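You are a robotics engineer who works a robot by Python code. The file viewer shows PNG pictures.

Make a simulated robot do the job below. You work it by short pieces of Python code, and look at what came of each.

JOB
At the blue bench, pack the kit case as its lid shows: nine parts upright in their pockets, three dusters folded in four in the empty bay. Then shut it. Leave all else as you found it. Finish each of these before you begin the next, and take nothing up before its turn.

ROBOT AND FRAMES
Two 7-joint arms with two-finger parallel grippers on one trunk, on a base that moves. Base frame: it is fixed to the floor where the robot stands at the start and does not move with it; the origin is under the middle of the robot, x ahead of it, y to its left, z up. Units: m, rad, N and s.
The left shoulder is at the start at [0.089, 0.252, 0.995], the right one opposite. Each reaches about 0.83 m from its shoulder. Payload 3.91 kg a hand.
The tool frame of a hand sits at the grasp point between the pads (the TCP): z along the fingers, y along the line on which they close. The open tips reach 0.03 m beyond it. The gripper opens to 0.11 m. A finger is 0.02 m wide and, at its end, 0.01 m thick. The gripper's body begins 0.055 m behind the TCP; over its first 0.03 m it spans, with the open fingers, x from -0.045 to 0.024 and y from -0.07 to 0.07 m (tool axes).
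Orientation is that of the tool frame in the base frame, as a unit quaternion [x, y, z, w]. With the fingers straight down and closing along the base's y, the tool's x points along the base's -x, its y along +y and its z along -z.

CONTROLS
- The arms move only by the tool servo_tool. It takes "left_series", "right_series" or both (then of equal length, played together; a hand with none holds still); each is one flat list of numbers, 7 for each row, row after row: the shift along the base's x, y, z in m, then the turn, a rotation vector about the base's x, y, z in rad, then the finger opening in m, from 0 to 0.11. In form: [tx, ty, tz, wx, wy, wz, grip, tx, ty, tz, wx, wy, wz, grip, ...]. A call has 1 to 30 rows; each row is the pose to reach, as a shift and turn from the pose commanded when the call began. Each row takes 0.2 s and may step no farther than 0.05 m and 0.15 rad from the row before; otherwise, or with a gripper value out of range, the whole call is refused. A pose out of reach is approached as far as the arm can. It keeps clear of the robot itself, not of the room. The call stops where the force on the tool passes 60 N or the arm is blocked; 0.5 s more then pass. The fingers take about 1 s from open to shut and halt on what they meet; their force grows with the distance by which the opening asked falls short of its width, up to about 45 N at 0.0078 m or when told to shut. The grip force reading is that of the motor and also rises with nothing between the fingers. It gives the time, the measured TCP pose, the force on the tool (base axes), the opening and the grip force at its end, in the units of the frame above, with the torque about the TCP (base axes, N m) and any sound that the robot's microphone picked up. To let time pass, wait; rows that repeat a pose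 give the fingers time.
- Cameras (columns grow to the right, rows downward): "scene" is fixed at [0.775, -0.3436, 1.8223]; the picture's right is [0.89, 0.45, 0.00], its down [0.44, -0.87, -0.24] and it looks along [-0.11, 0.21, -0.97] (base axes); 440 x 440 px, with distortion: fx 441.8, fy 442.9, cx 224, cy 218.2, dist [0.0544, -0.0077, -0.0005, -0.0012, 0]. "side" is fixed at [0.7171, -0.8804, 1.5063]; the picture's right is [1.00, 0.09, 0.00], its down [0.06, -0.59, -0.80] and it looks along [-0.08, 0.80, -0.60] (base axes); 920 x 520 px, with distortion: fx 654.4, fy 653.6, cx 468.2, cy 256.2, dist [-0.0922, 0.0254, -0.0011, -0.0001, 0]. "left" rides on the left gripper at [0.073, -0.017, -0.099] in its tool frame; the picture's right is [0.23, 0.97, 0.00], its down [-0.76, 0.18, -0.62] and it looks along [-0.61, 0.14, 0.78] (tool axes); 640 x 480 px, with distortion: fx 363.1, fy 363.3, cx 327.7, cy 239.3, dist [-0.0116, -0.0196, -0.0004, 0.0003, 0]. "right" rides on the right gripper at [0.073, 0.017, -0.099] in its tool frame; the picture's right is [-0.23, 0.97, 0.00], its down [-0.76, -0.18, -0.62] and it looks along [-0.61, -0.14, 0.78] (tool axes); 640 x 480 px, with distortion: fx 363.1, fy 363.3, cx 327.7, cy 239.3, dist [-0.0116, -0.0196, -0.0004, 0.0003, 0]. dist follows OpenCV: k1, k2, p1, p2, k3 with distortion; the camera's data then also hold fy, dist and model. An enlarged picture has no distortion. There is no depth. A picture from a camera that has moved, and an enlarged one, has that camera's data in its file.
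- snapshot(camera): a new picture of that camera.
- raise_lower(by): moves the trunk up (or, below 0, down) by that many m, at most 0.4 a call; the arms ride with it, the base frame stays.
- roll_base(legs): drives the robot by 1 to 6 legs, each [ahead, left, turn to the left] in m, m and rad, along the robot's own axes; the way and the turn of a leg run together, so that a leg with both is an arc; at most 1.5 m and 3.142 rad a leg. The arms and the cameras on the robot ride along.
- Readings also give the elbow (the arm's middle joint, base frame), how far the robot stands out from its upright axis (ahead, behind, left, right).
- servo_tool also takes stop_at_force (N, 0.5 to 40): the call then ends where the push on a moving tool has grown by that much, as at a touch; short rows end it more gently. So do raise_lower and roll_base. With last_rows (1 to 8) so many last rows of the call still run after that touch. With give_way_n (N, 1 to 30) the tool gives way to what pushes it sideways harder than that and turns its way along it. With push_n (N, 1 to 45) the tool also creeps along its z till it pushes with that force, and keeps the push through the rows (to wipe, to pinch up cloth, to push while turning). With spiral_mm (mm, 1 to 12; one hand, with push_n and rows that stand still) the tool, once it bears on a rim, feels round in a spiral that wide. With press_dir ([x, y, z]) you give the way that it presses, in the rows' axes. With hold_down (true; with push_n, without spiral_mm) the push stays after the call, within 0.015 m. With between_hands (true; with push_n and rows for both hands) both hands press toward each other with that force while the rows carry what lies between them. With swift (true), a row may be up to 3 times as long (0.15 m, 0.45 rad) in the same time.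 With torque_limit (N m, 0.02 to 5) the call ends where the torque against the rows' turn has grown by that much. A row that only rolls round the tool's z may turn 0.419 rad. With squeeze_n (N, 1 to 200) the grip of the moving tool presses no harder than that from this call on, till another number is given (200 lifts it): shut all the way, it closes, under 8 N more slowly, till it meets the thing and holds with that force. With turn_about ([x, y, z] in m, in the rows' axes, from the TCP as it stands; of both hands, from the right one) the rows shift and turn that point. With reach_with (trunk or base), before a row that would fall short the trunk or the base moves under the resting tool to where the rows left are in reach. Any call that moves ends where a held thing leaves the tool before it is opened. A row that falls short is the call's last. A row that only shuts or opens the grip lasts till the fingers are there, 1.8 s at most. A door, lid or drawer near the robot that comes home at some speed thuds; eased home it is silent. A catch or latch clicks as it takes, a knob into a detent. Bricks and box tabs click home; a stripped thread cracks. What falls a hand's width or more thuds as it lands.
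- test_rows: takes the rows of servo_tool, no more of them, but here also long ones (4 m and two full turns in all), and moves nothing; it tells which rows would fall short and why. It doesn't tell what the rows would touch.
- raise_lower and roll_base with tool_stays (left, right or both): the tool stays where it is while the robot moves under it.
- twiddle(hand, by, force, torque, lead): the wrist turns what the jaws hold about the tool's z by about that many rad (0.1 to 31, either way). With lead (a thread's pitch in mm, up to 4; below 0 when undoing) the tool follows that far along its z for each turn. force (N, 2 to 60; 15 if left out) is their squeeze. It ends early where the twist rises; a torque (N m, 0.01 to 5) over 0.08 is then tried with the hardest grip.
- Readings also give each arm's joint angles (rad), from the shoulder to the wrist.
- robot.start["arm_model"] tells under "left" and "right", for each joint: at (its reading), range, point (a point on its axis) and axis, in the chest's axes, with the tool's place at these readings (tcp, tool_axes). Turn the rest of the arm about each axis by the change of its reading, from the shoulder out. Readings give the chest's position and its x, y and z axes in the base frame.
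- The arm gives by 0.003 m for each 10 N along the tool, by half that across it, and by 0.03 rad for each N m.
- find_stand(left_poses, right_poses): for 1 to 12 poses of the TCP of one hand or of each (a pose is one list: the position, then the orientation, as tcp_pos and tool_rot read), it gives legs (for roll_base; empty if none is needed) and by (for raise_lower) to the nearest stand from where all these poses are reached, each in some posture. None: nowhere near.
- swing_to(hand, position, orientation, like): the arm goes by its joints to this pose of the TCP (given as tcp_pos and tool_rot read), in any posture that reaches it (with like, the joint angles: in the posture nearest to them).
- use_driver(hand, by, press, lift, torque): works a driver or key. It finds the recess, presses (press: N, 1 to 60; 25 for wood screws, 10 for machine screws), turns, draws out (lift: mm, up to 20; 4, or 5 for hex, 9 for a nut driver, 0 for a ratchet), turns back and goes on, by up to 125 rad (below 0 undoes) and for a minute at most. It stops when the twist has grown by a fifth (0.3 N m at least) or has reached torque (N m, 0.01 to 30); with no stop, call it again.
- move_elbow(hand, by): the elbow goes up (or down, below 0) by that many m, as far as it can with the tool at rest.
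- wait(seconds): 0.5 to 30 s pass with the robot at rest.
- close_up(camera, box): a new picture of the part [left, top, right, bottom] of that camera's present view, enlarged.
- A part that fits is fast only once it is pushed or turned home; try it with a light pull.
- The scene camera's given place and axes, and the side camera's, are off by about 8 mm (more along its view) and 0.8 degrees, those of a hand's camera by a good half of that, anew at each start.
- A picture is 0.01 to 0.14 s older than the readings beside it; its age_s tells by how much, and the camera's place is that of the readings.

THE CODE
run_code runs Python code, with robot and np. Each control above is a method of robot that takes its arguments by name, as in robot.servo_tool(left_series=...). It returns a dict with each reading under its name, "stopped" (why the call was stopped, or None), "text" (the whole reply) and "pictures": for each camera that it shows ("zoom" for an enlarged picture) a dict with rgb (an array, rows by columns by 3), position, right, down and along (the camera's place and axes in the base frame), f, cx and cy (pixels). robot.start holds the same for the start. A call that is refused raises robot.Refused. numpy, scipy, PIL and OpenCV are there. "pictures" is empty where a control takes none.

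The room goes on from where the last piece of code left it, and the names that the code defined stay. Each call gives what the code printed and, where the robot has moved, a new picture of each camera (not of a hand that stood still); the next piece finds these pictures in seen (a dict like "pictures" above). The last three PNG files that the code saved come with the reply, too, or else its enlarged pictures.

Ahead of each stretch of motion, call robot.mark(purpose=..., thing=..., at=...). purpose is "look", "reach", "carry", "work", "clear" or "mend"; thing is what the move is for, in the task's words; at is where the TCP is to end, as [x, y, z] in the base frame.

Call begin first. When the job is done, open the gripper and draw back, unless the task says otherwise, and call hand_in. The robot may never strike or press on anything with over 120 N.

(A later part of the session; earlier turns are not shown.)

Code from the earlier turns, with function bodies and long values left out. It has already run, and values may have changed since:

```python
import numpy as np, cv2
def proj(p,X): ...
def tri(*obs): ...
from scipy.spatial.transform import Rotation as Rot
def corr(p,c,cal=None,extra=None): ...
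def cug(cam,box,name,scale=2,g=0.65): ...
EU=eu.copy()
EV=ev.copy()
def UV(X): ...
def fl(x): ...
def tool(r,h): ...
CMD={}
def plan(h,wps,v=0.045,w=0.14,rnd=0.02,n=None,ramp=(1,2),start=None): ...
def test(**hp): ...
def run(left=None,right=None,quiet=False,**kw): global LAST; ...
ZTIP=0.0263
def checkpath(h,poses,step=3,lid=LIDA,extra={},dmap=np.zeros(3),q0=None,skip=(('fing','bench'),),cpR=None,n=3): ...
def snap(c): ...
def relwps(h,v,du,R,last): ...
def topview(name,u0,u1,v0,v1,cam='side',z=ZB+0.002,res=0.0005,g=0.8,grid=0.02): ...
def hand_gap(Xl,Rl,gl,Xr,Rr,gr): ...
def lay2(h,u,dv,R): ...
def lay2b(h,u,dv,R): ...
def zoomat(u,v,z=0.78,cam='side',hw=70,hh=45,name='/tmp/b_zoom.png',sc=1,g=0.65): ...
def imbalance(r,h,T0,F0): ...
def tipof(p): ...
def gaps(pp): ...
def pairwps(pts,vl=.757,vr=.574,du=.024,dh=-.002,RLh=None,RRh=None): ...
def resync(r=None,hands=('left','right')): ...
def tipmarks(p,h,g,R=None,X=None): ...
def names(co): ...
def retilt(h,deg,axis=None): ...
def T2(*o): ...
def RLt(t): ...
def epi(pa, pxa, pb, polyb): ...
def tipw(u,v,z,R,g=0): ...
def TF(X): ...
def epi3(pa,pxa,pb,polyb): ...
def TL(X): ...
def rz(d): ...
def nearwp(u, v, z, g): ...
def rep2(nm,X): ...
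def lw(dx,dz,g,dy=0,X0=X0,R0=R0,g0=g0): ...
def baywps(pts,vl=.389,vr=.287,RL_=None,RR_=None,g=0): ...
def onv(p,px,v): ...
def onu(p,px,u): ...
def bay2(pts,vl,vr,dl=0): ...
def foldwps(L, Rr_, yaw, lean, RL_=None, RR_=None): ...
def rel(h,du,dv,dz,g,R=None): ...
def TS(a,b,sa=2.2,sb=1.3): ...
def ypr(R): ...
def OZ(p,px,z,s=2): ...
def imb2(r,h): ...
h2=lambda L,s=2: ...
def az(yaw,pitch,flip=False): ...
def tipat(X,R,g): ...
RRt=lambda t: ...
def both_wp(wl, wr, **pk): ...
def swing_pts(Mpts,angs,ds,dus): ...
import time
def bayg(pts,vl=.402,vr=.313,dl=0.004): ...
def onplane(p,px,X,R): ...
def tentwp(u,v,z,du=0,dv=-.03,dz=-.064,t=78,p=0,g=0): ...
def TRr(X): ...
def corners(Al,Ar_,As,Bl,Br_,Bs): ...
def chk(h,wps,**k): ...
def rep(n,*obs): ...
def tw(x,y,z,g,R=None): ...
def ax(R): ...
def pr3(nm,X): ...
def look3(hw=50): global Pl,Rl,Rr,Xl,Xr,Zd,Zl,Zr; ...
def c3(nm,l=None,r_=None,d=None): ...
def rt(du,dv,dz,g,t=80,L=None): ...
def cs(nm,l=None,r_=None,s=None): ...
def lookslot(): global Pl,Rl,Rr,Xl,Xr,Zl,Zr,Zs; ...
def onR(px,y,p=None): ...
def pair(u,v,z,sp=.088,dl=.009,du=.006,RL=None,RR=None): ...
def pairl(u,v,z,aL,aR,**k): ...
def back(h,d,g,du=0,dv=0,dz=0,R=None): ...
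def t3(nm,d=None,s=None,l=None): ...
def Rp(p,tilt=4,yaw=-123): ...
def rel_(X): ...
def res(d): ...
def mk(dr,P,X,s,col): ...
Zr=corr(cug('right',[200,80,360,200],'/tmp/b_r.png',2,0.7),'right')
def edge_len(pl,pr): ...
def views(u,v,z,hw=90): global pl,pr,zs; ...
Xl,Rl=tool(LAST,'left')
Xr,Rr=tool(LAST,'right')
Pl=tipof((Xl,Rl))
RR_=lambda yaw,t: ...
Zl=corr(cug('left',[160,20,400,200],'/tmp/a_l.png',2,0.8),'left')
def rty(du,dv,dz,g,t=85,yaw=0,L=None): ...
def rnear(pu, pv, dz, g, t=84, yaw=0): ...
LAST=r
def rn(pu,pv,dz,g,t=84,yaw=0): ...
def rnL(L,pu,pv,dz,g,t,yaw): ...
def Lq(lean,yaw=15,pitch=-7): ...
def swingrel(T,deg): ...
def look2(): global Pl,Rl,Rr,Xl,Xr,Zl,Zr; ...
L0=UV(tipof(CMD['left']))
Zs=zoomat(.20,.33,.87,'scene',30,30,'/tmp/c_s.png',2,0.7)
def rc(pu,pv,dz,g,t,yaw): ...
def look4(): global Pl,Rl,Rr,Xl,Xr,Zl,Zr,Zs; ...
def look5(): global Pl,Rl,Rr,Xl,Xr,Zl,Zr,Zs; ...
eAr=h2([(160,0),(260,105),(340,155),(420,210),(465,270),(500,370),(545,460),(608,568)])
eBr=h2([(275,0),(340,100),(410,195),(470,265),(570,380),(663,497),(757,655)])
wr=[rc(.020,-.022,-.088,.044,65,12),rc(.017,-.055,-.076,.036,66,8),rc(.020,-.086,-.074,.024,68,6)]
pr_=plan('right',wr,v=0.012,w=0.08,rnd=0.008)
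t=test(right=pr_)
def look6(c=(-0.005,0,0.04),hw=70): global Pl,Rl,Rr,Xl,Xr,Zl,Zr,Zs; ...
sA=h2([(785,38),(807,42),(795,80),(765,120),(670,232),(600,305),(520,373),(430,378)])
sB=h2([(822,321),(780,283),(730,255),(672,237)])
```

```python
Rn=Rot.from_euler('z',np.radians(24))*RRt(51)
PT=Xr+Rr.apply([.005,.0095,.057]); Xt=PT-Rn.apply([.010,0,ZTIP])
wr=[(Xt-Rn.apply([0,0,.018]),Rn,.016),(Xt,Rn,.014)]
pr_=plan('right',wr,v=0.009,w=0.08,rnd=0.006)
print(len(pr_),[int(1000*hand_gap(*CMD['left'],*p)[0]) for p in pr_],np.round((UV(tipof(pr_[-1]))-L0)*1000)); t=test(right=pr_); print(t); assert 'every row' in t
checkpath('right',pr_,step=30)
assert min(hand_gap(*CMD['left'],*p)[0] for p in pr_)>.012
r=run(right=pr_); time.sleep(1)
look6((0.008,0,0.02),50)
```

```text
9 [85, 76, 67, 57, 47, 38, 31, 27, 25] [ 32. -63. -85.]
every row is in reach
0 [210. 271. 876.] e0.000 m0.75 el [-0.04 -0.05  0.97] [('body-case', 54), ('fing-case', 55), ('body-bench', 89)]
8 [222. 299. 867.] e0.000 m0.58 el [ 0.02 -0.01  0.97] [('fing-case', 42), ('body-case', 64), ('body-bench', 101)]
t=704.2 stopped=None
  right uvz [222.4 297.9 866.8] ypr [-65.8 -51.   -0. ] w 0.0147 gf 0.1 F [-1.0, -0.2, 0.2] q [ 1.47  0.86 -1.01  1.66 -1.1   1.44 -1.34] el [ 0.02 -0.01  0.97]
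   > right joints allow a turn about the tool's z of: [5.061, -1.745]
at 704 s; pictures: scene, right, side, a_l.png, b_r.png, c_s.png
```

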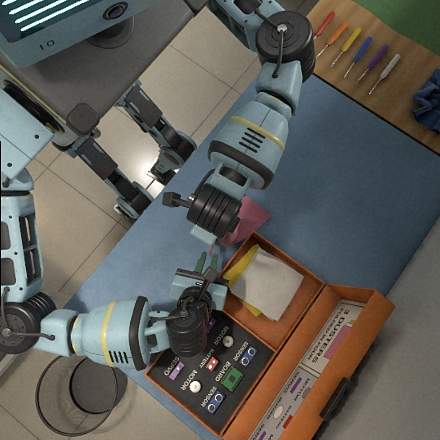

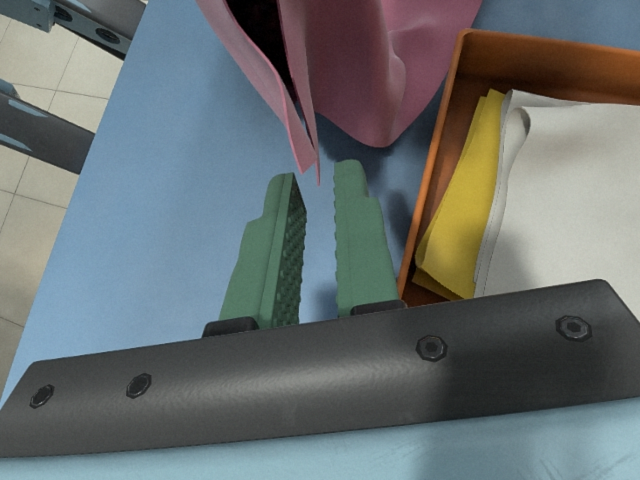

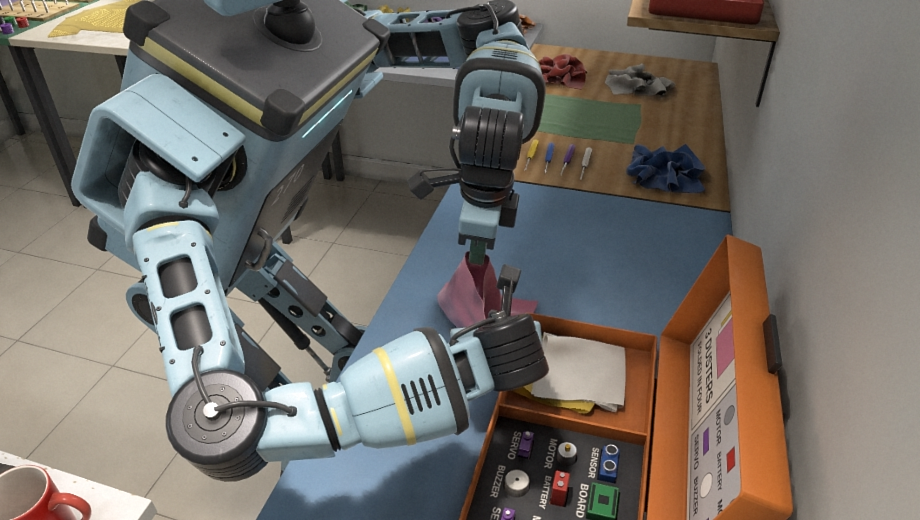

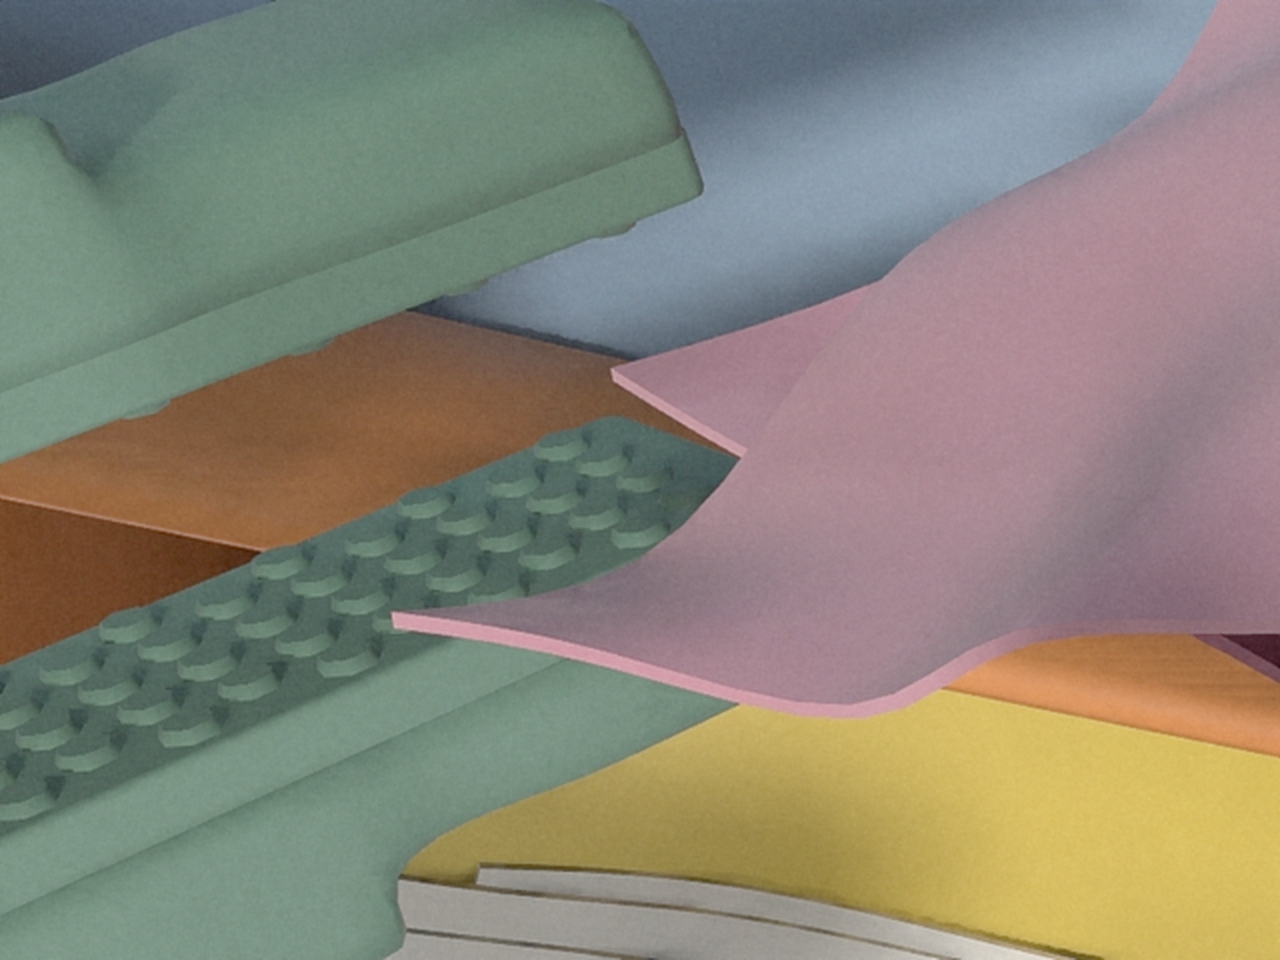

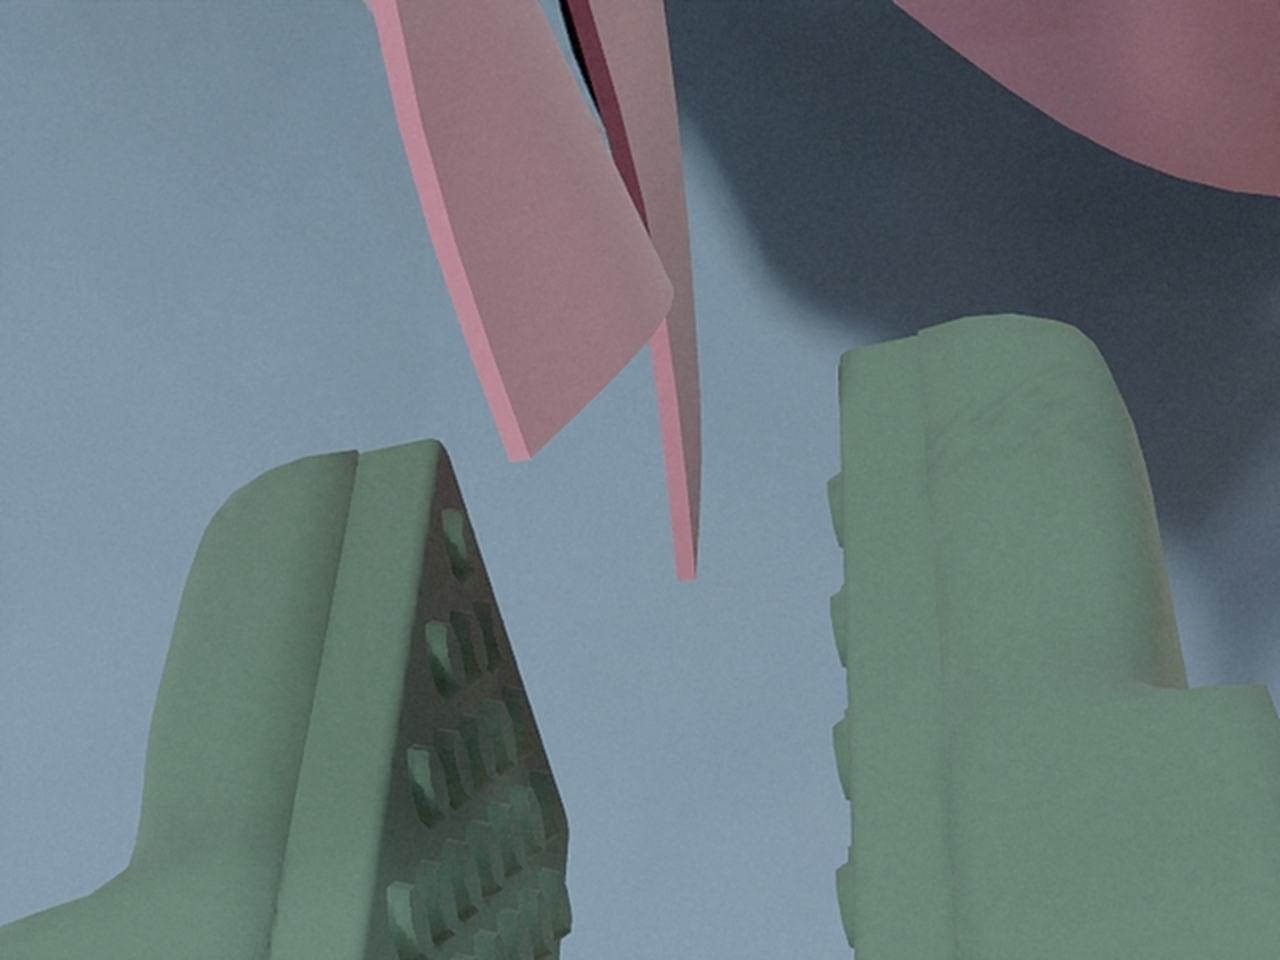

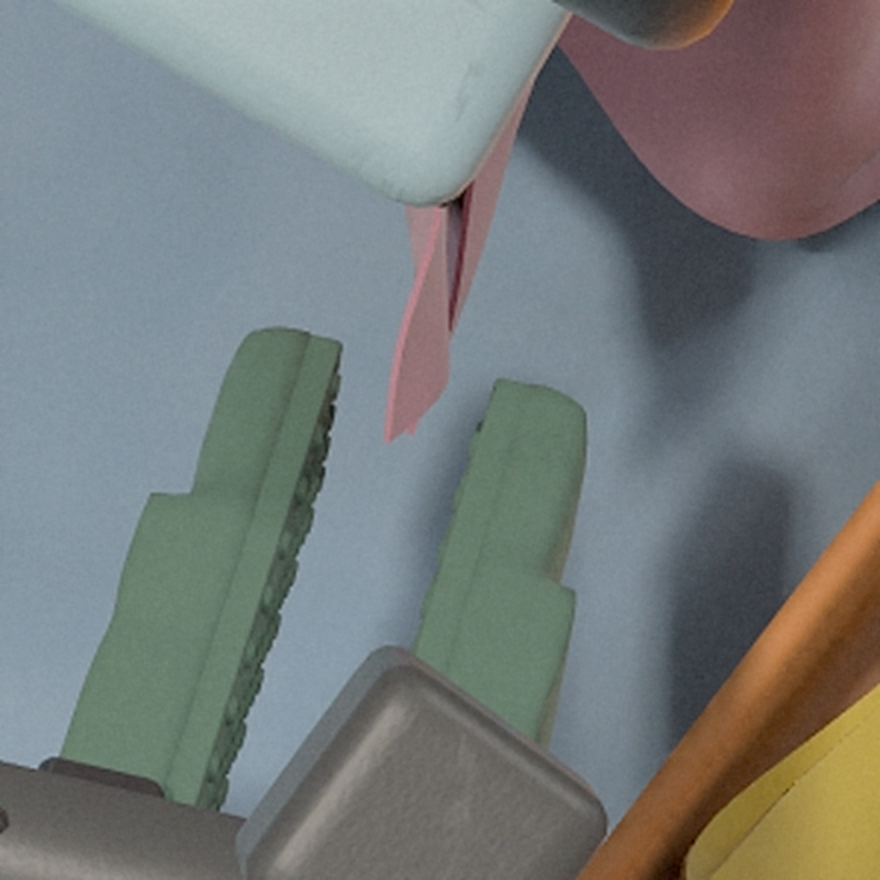

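```python
Ft=tri((Zl,(702/2,188/2)),(Zr,(437/2,440/2)))[0]; bias=np.array([10,-7.35,26.3])-TRr(Ft); print('bias',bias)
def c6(nm,l,r_):
    X,e=tri((Zl,(l[0]/2,l[1]/2)),(Zr,(r_[0]/2,r_[1]/2))); print(nm,np.round(TRr(X)+bias,1),'rel left',np.round((UV(X)-UV(Pl))*1000),round(1000*np.linalg.norm(X-Pl)),e); return X
A=c6('A',(393,620),(518,460)); B=c6('B',(612,373),(687,578)); c6('cross',(744,453),(658,330))
c6('far low corner',(612,416),(870,780))
```

```text
bias [ 4.8   3.35 -4.2 ]
A [22.9  1.7 -2. ] rel left [ 33. -70. -56.] 95 [0.0012, 0.0012]
B [ 4.4  1.9 20.8] rel left [ 31. -64. -84.] 111 [0.0014, 0.0014]
cross [15.5  3.8 20.8] rel left [ 30. -57. -76.] 99 [0.0011, 0.0011]
far low corner [-8.5  7.8 25. ] rel left [ 38. -66. -97.] 124 [0.0, 0.0]
at 704 s; pictures: none, as the robot has not moved
```

```python
X0,R0,_=CMD['right']; X1=X0+R0.apply([.0008,.001,.0032])
r=run(right=[[X1,R0,.008],[X1,R0,0],[X1,R0,0],[X1,R0,0],[X1,R0,0]],squeeze_n=40)
Ap=Pl+np.array([0,0,.010]); a_=(A-Ap)/np.linalg.norm(A-Ap); b_=(B-Ap)/np.linalg.norm(B-Ap)
nrm=np.cross(b_,a_); ang=np.degrees(np.arcsin(np.linalg.norm(nrm))); nrm/=np.linalg.norm(nrm); print(ang,[nrm@EU,nrm@EV,nrm[2]],ax(R0)[1])
nrm=-R0.apply([0,1,0]) if nrm@R0.apply([0,1,0])<0 else R0.apply([0,1,0])
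def swing(deg,rot):
    G=Rot.from_rotvec(np.radians(deg)*nrm); Pc=X1+R0.apply([.007,0,.022])
    Pn=Ap+G.apply(Pc-Ap)*(1-.0008*deg); Rn=Rot.from_rotvec(np.radians(rot)*nrm)*R0
    return [Pn-Rn.apply([.007,0,.022]),Rn,0]
rows=[swing(d,d*.7) for d in (1.5,4.5,8,11.5,13.5,14.5)]
print([int(1000*hand_gap(*CMD['left'],*p)[0]) for p in rows],[np.round((UV(tipof(p))-L0)*1000).tolist() for p in rows[::5]]); t=test(right=rows); print(t)
look6((0.008,0,0.02),50)
```

```text
t=705.7 stopped=None
  right uvz [221.5 300.9 865.5] ypr [-65.8 -51.   -0. ] w 0.0007 gf 45.5 F [-1.0, -0.3, 0.3] q [ 1.47  0.85 -1.01  1.66 -1.1   1.44 -1.34] el [ 0.03 -0.    0.97]
   > right joints allow a turn about the tool's z of: [5.061, -1.745]
12.646851289290163 [np.float64(-0.9057847538169076), np.float64(-0.4236103445539157), np.float64(-0.010404601854816415)] [0.91, 0.41, 0.0]
[21, 19, 15, 11, 9, 8] [[32.0, -62.0, -84.0], [40.0, -78.0, -66.0]]
every row is in reach
at 706 s; pictures: scene, right, side, a_l.png, b_r.png, c_s.png
```

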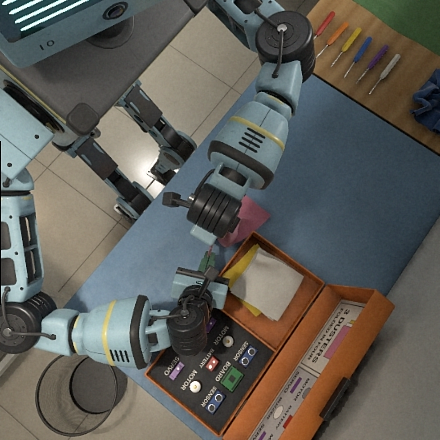

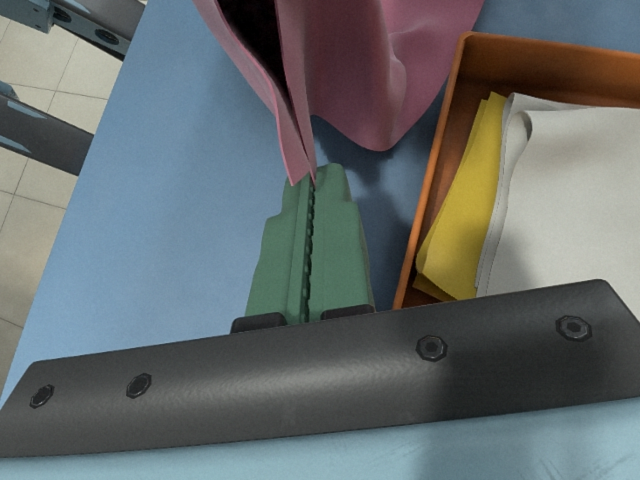

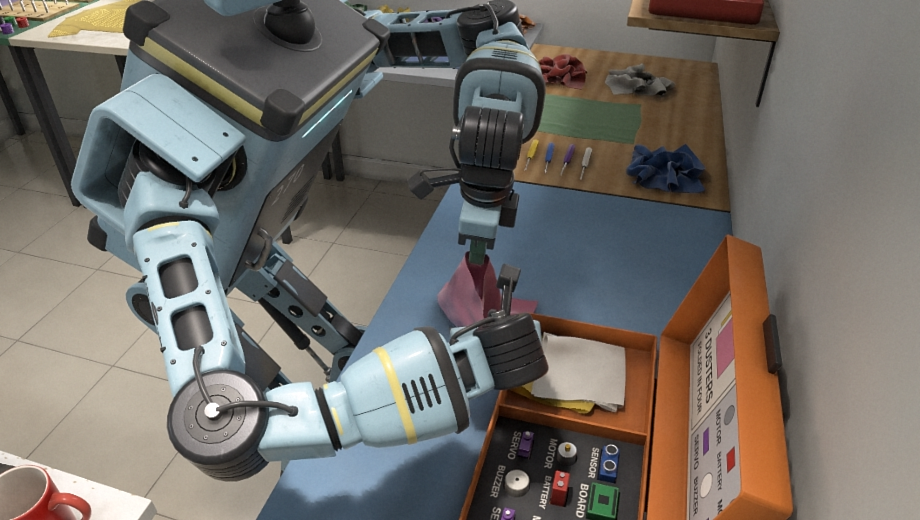

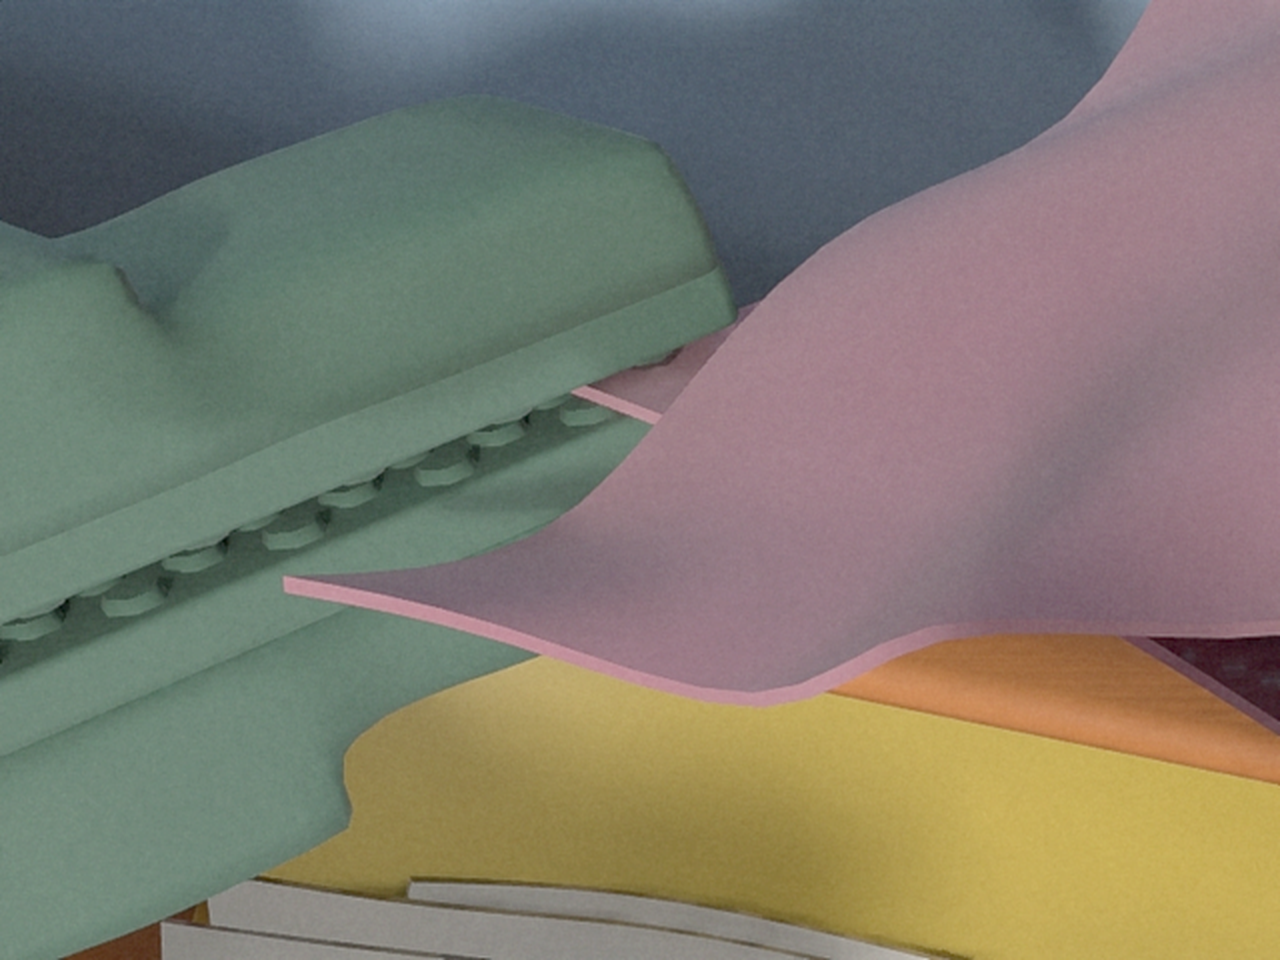

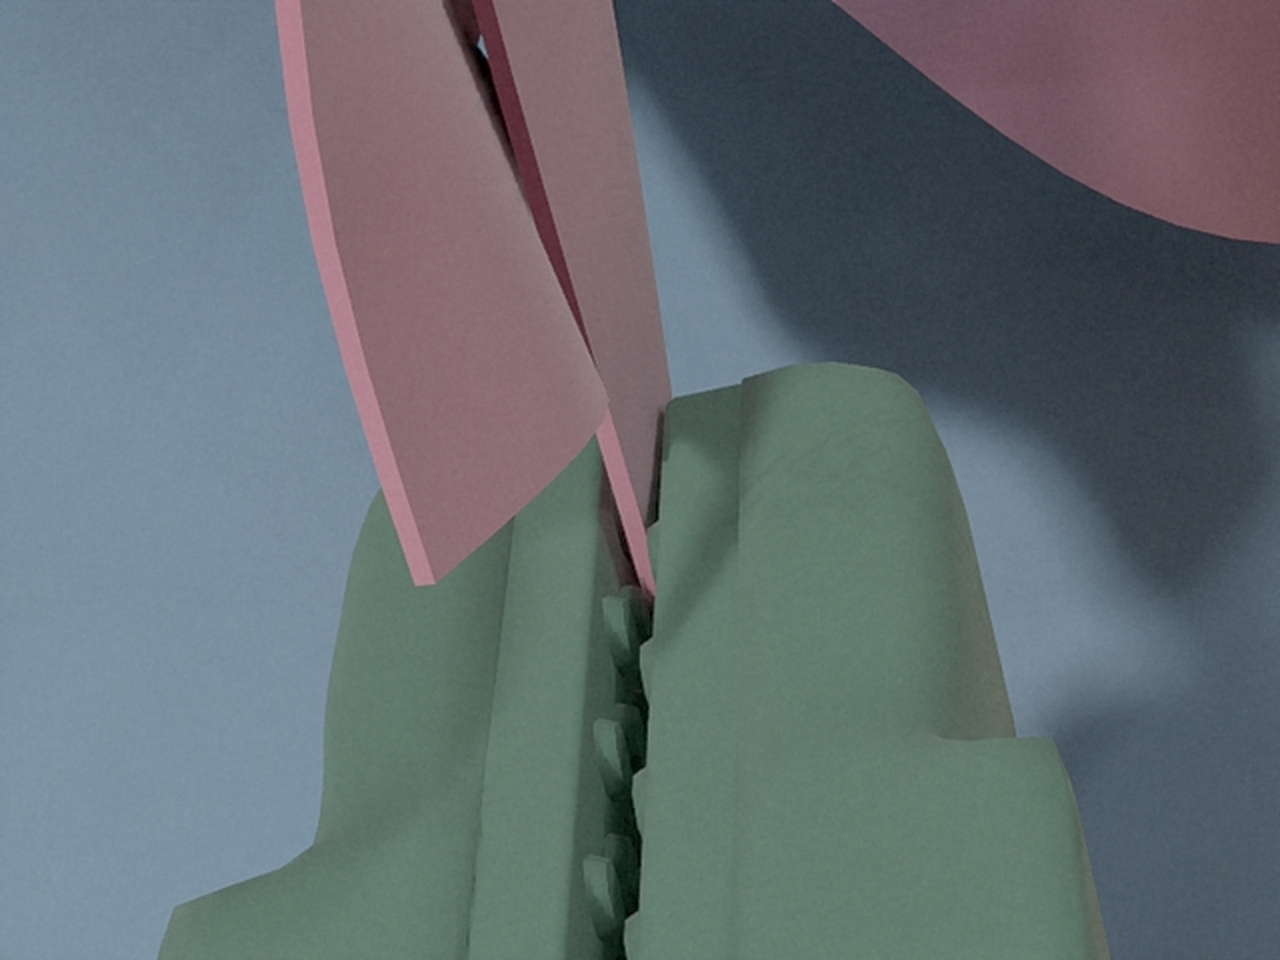

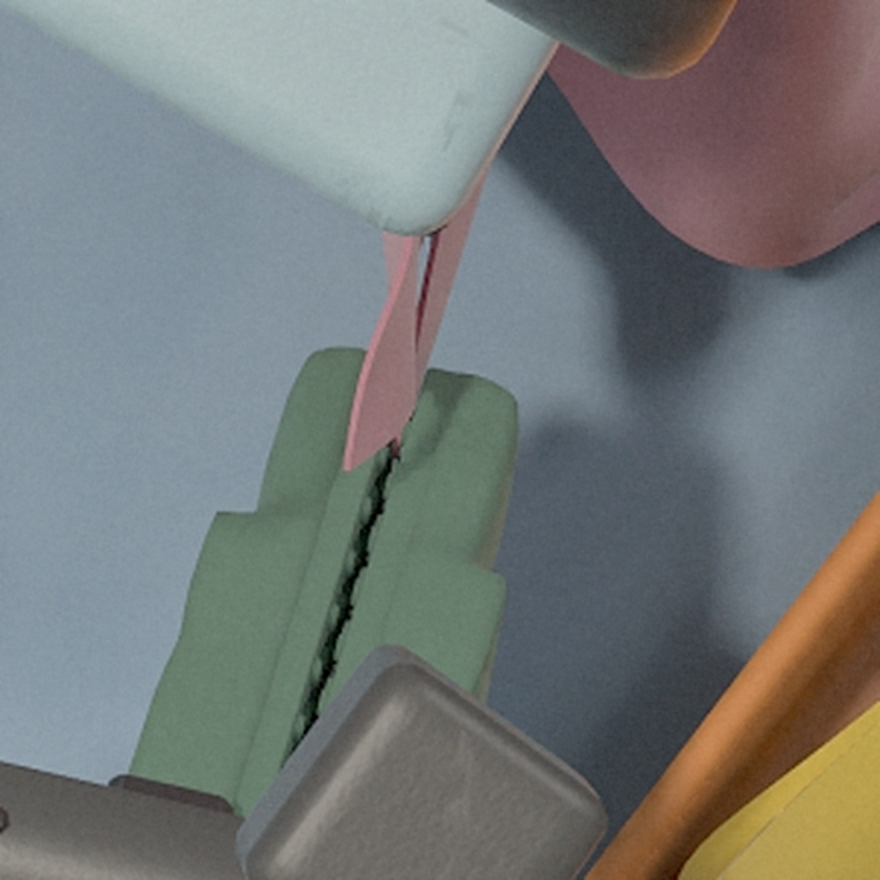

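```python
rows=[swing(d,d*.4) for d in (1.2,3.5,6.5,9.5,12,13.7,14.5)]
print([int(1000*hand_gap(*CMD['left'],*p)[0]) for p in rows]); t=test(right=rows); assert 'every row' in t
assert min(hand_gap(*CMD['left'],*p)[0] for p in rows)>.012
robot.mark(purpose='work',thing='even the two corners of the pink duster',at=fl(rows[-1][0]))
r=run(right=rows); time.sleep(1)
look6((0.02,0,0.025),70)
```

```text
[22, 23, 22, 21, 21, 20, 20]
t=707.4 stopped=None
  right uvz [228.8 284.5 888.5] ypr [-65.9 -45.2  -0. ] w 0.0007 gf 45.0 F [-1.3, -0.3, 0.3] q [ 1.54  0.87 -1.01  1.68 -1.15  1.49 -1.28] el [ 0.03 -0.01  0.99]
   > right joints allow a turn about the tool's z of: [4.887, -1.745]
at 708 s; pictures: scene, right, side, a_l.png, b_r.png, c_s.png
```

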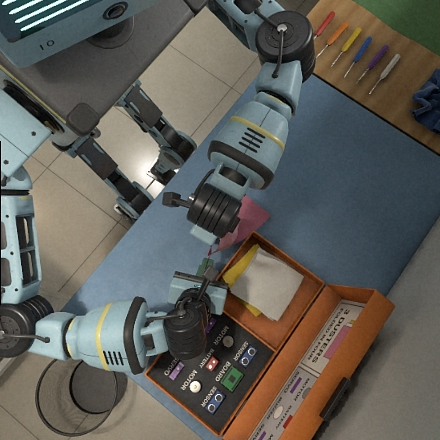

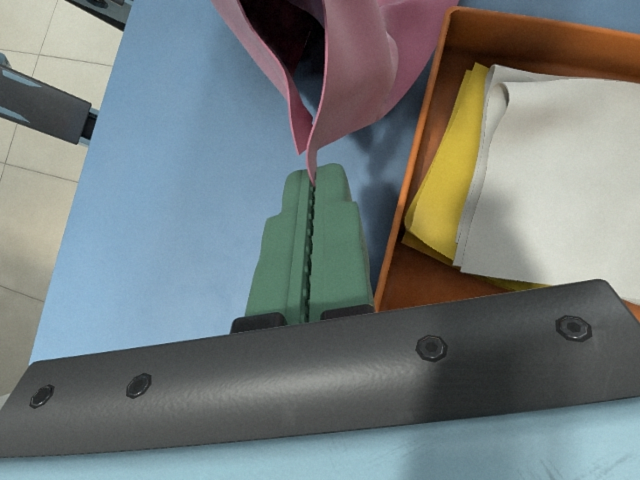

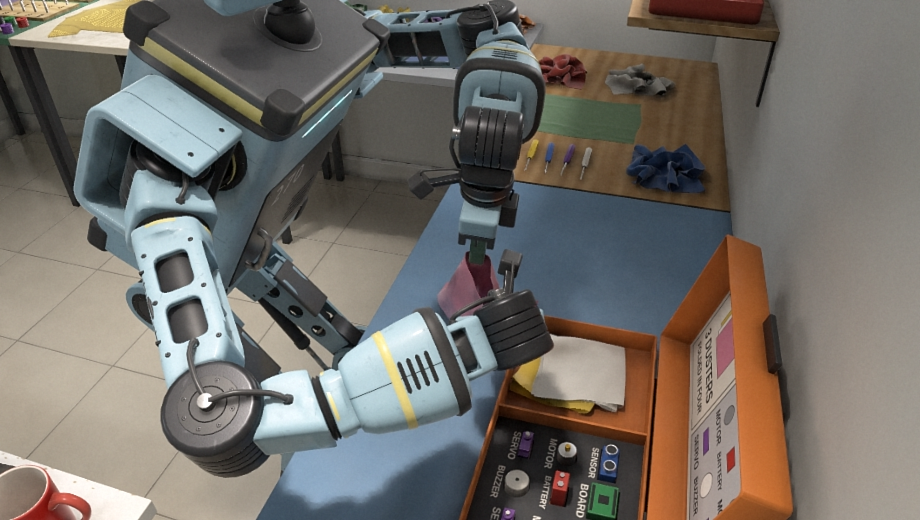

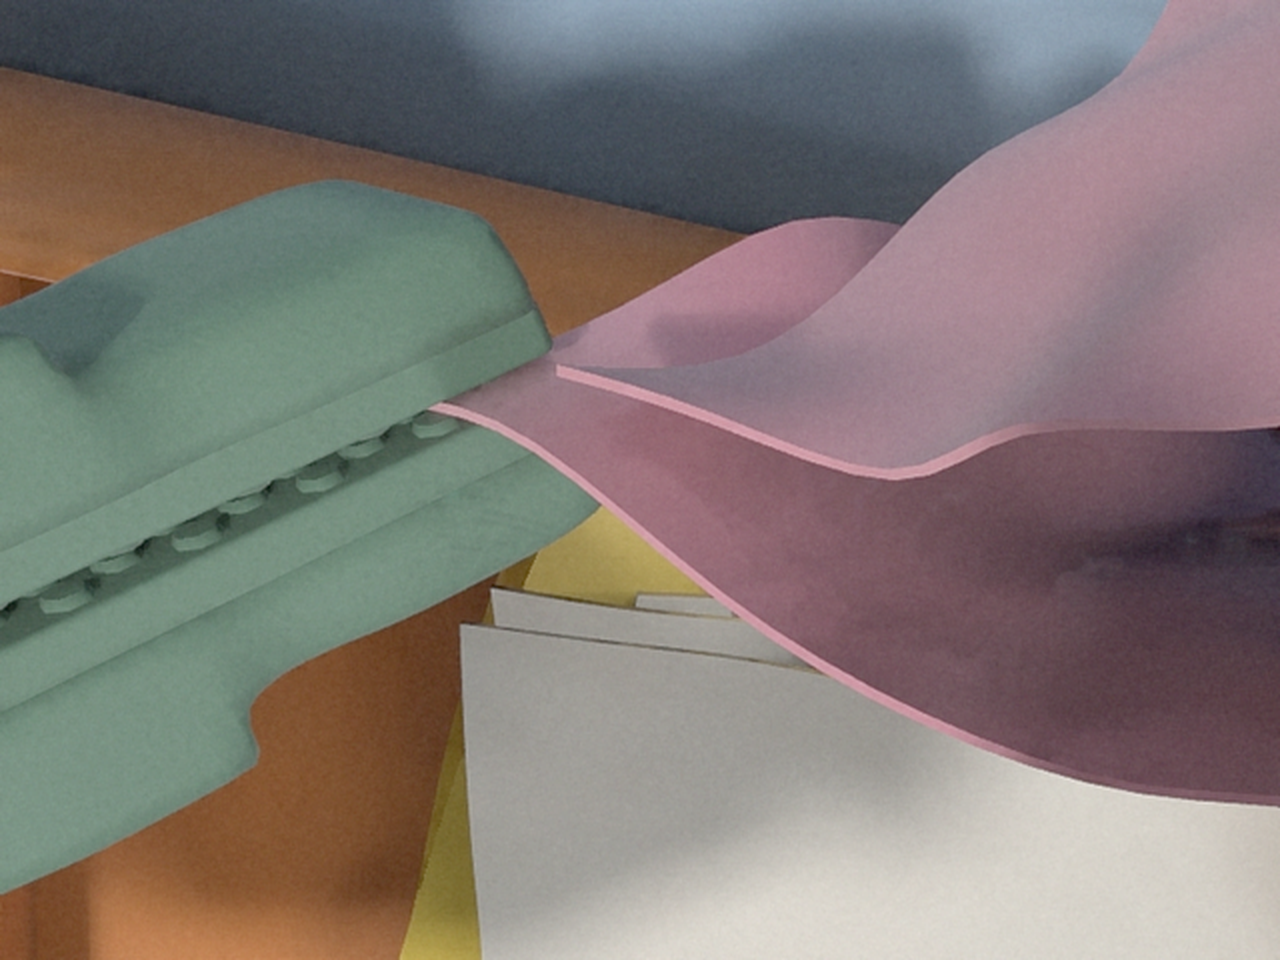

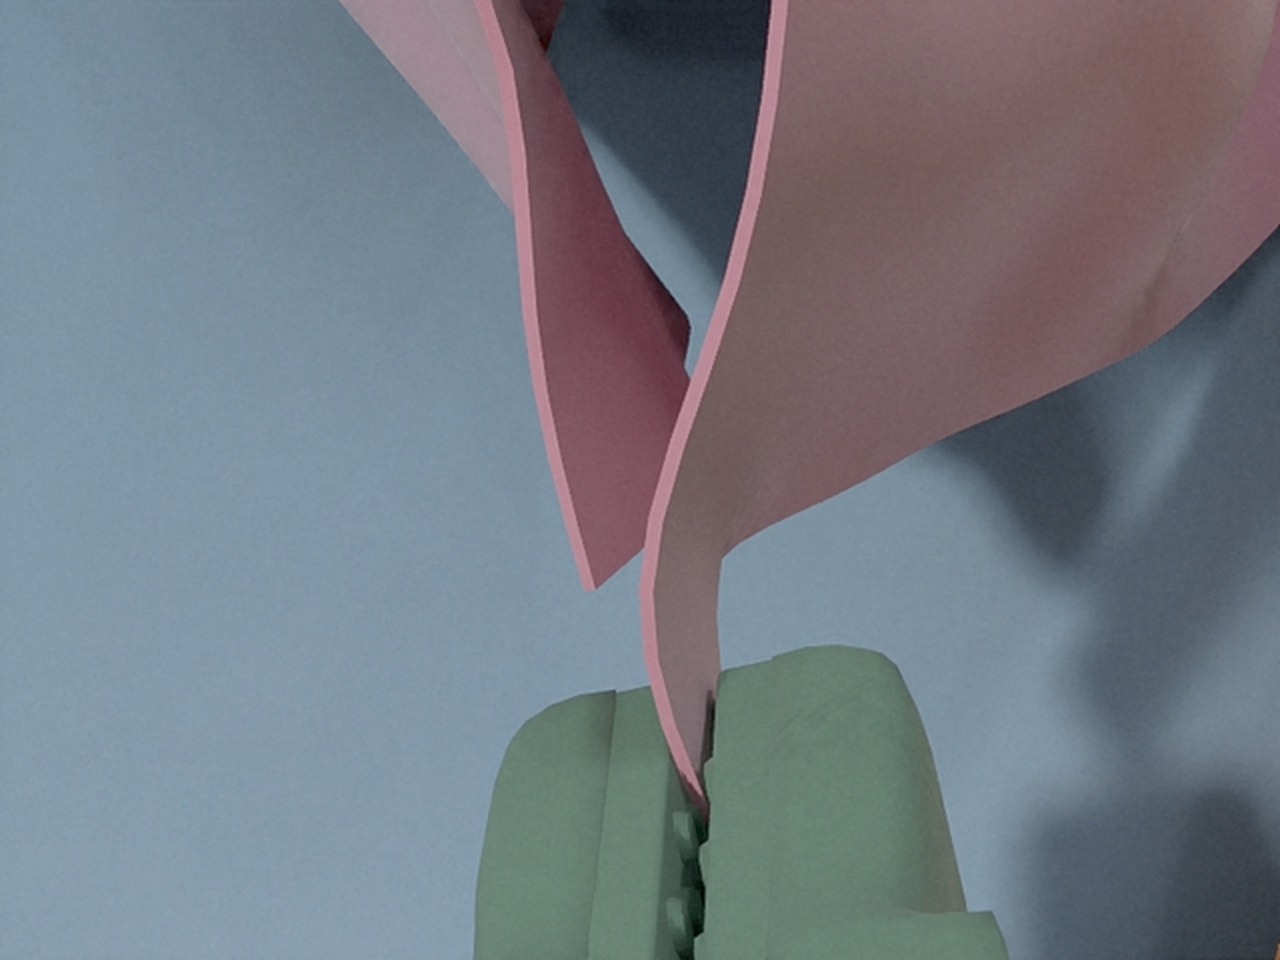

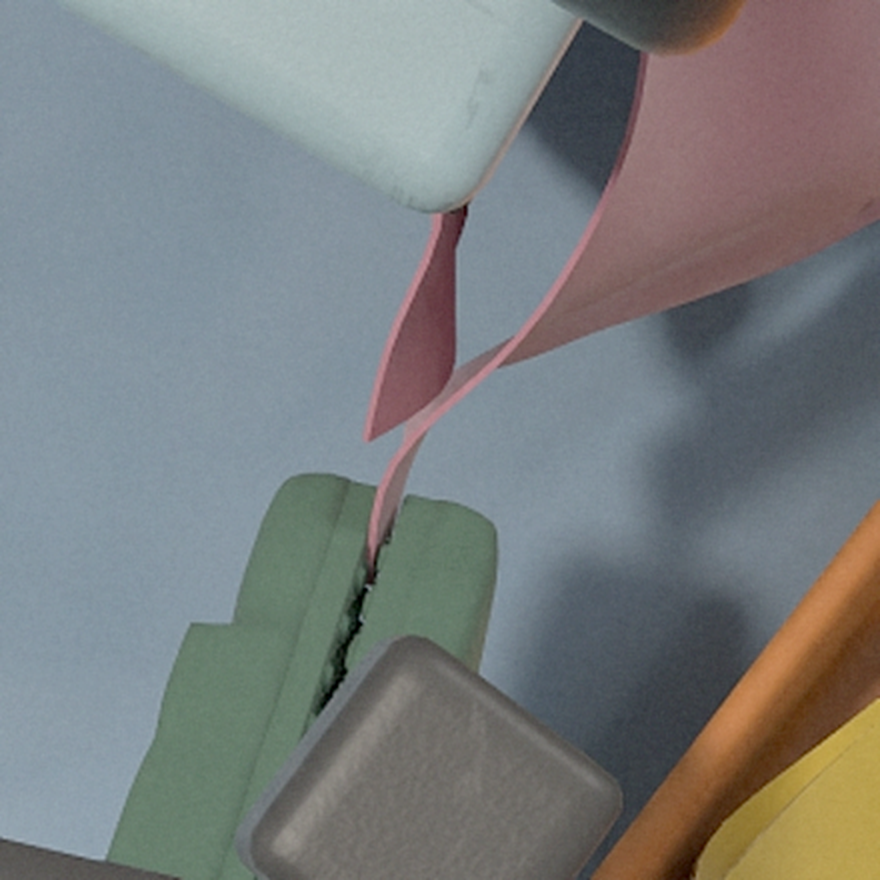

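```python
Ft=tri((Zl,(550/2,347/2)),(Zr,(700/2,672/2)))[0]; print(np.array([10,-.35,26.3])-TRr(Ft))
A=c6('A',(558,371),(590,589))
eAr=h2([(483,0),(505,70),(518,160),(528,300),(550,440),(590,589)])
for p in h2([(1030,428),(960,452),(890,472),(760,432),(660,398)]):
    X=epi3(Zl,p,Zr,eAr); pr3('eA %s %s'%(np.round(proj(Zr,[X])[0]*2),np.round(TRr(X)+bias)),X)
eBr=h2([(780,0),(766,120),(738,260),(700,380),(660,500),(647,590),(658,680),(700,800)])
for p in h2([(1150,792),(1020,762),(900,708),(780,640),(650,540),(560,465),(500,428),(435,408)]):
    X=epi3(Zl,p,Zr,eBr); pr3('eB %s %s'%(np.round(proj(Zr,[X])[0]*2),np.round(TRr(X)+bias)),X)
print('apex in right',TRr(Ap)+bias)
```

```text
[ 5.8   2.25 -5.1 ]
A [18.3 -2.2 22. ] rel left [ 30. -71. -55.] 95 [0.0012, 0.0012]
eA [491. -12.] [46.  1. 35.] [ 21. -44. -44.] 66
eA [489.  22.] [46.  1. 30.] [ 23. -47. -42.] 67
eA [509. 101.] [43.  1. 27.] [ 25. -51. -41.] 70
eA [529. 312.] [33. -0. 25.] [ 27. -59. -47.] 80
eA [562. 486.] [24. -1. 24.] [ 29. -66. -53.] 89
eB [ 859. -137.] [49. 20. 29.] [ 40. -38. -39.] 67
eB [820. -62.] [47. 18. 24.] [ 40. -43. -36.] 69
eB [776.  33.] [44. 15. 21.] [ 39. -48. -36.] 72
eB [741. 242.] [36. 11. 19.] [ 38. -56. -41.] 79
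eB [675. 455.] [27.  6. 18.] [ 36. -65. -47.] 88
eB [649. 610.] [19.  2. 19.] [ 35. -71. -53.] 95
eB [675. 731.] [11.  2. 20.] [ 36. -76. -59.] 103
eB [688. 809.] [ 7.  1. 19.] [ 38. -80. -61.] 107
apex in right [119.2   -0.55  30.9 ]
at 708 s; pictures: none, as the robot has not moved
```

```python
X0,R0,_=CMD['right']
rows=[[X0+R0.apply([-.001,-.004,0]),R0,0],[X0+R0.apply([-.002,-.007,0]),R0,0],[X0+R0.apply([-.002,-.007,0]),R0,.012],[X0+R0.apply([-.002,-.006,0]),R0,.020]]
r=run(right=rows); time.sleep(1.5)
look6((0.02,0,0.03),70)
```

```text
t=708.9 stopped=None
  right uvz [224.3 280.9 886.5] ypr [-65.9 -45.3   0.1] w 0.0199 gf 0.2 F [-0.9, -0.5, 0.2] q [ 1.53  0.89 -1.01  1.7  -1.14  1.49 -1.28] el [ 0.02 -0.01  0.99]
   > right joints allow a turn about the tool's z of: [4.887, -1.745]
at 709 s; pictures: scene, right, side, a_l.png, b_r.png, c_s.png
```

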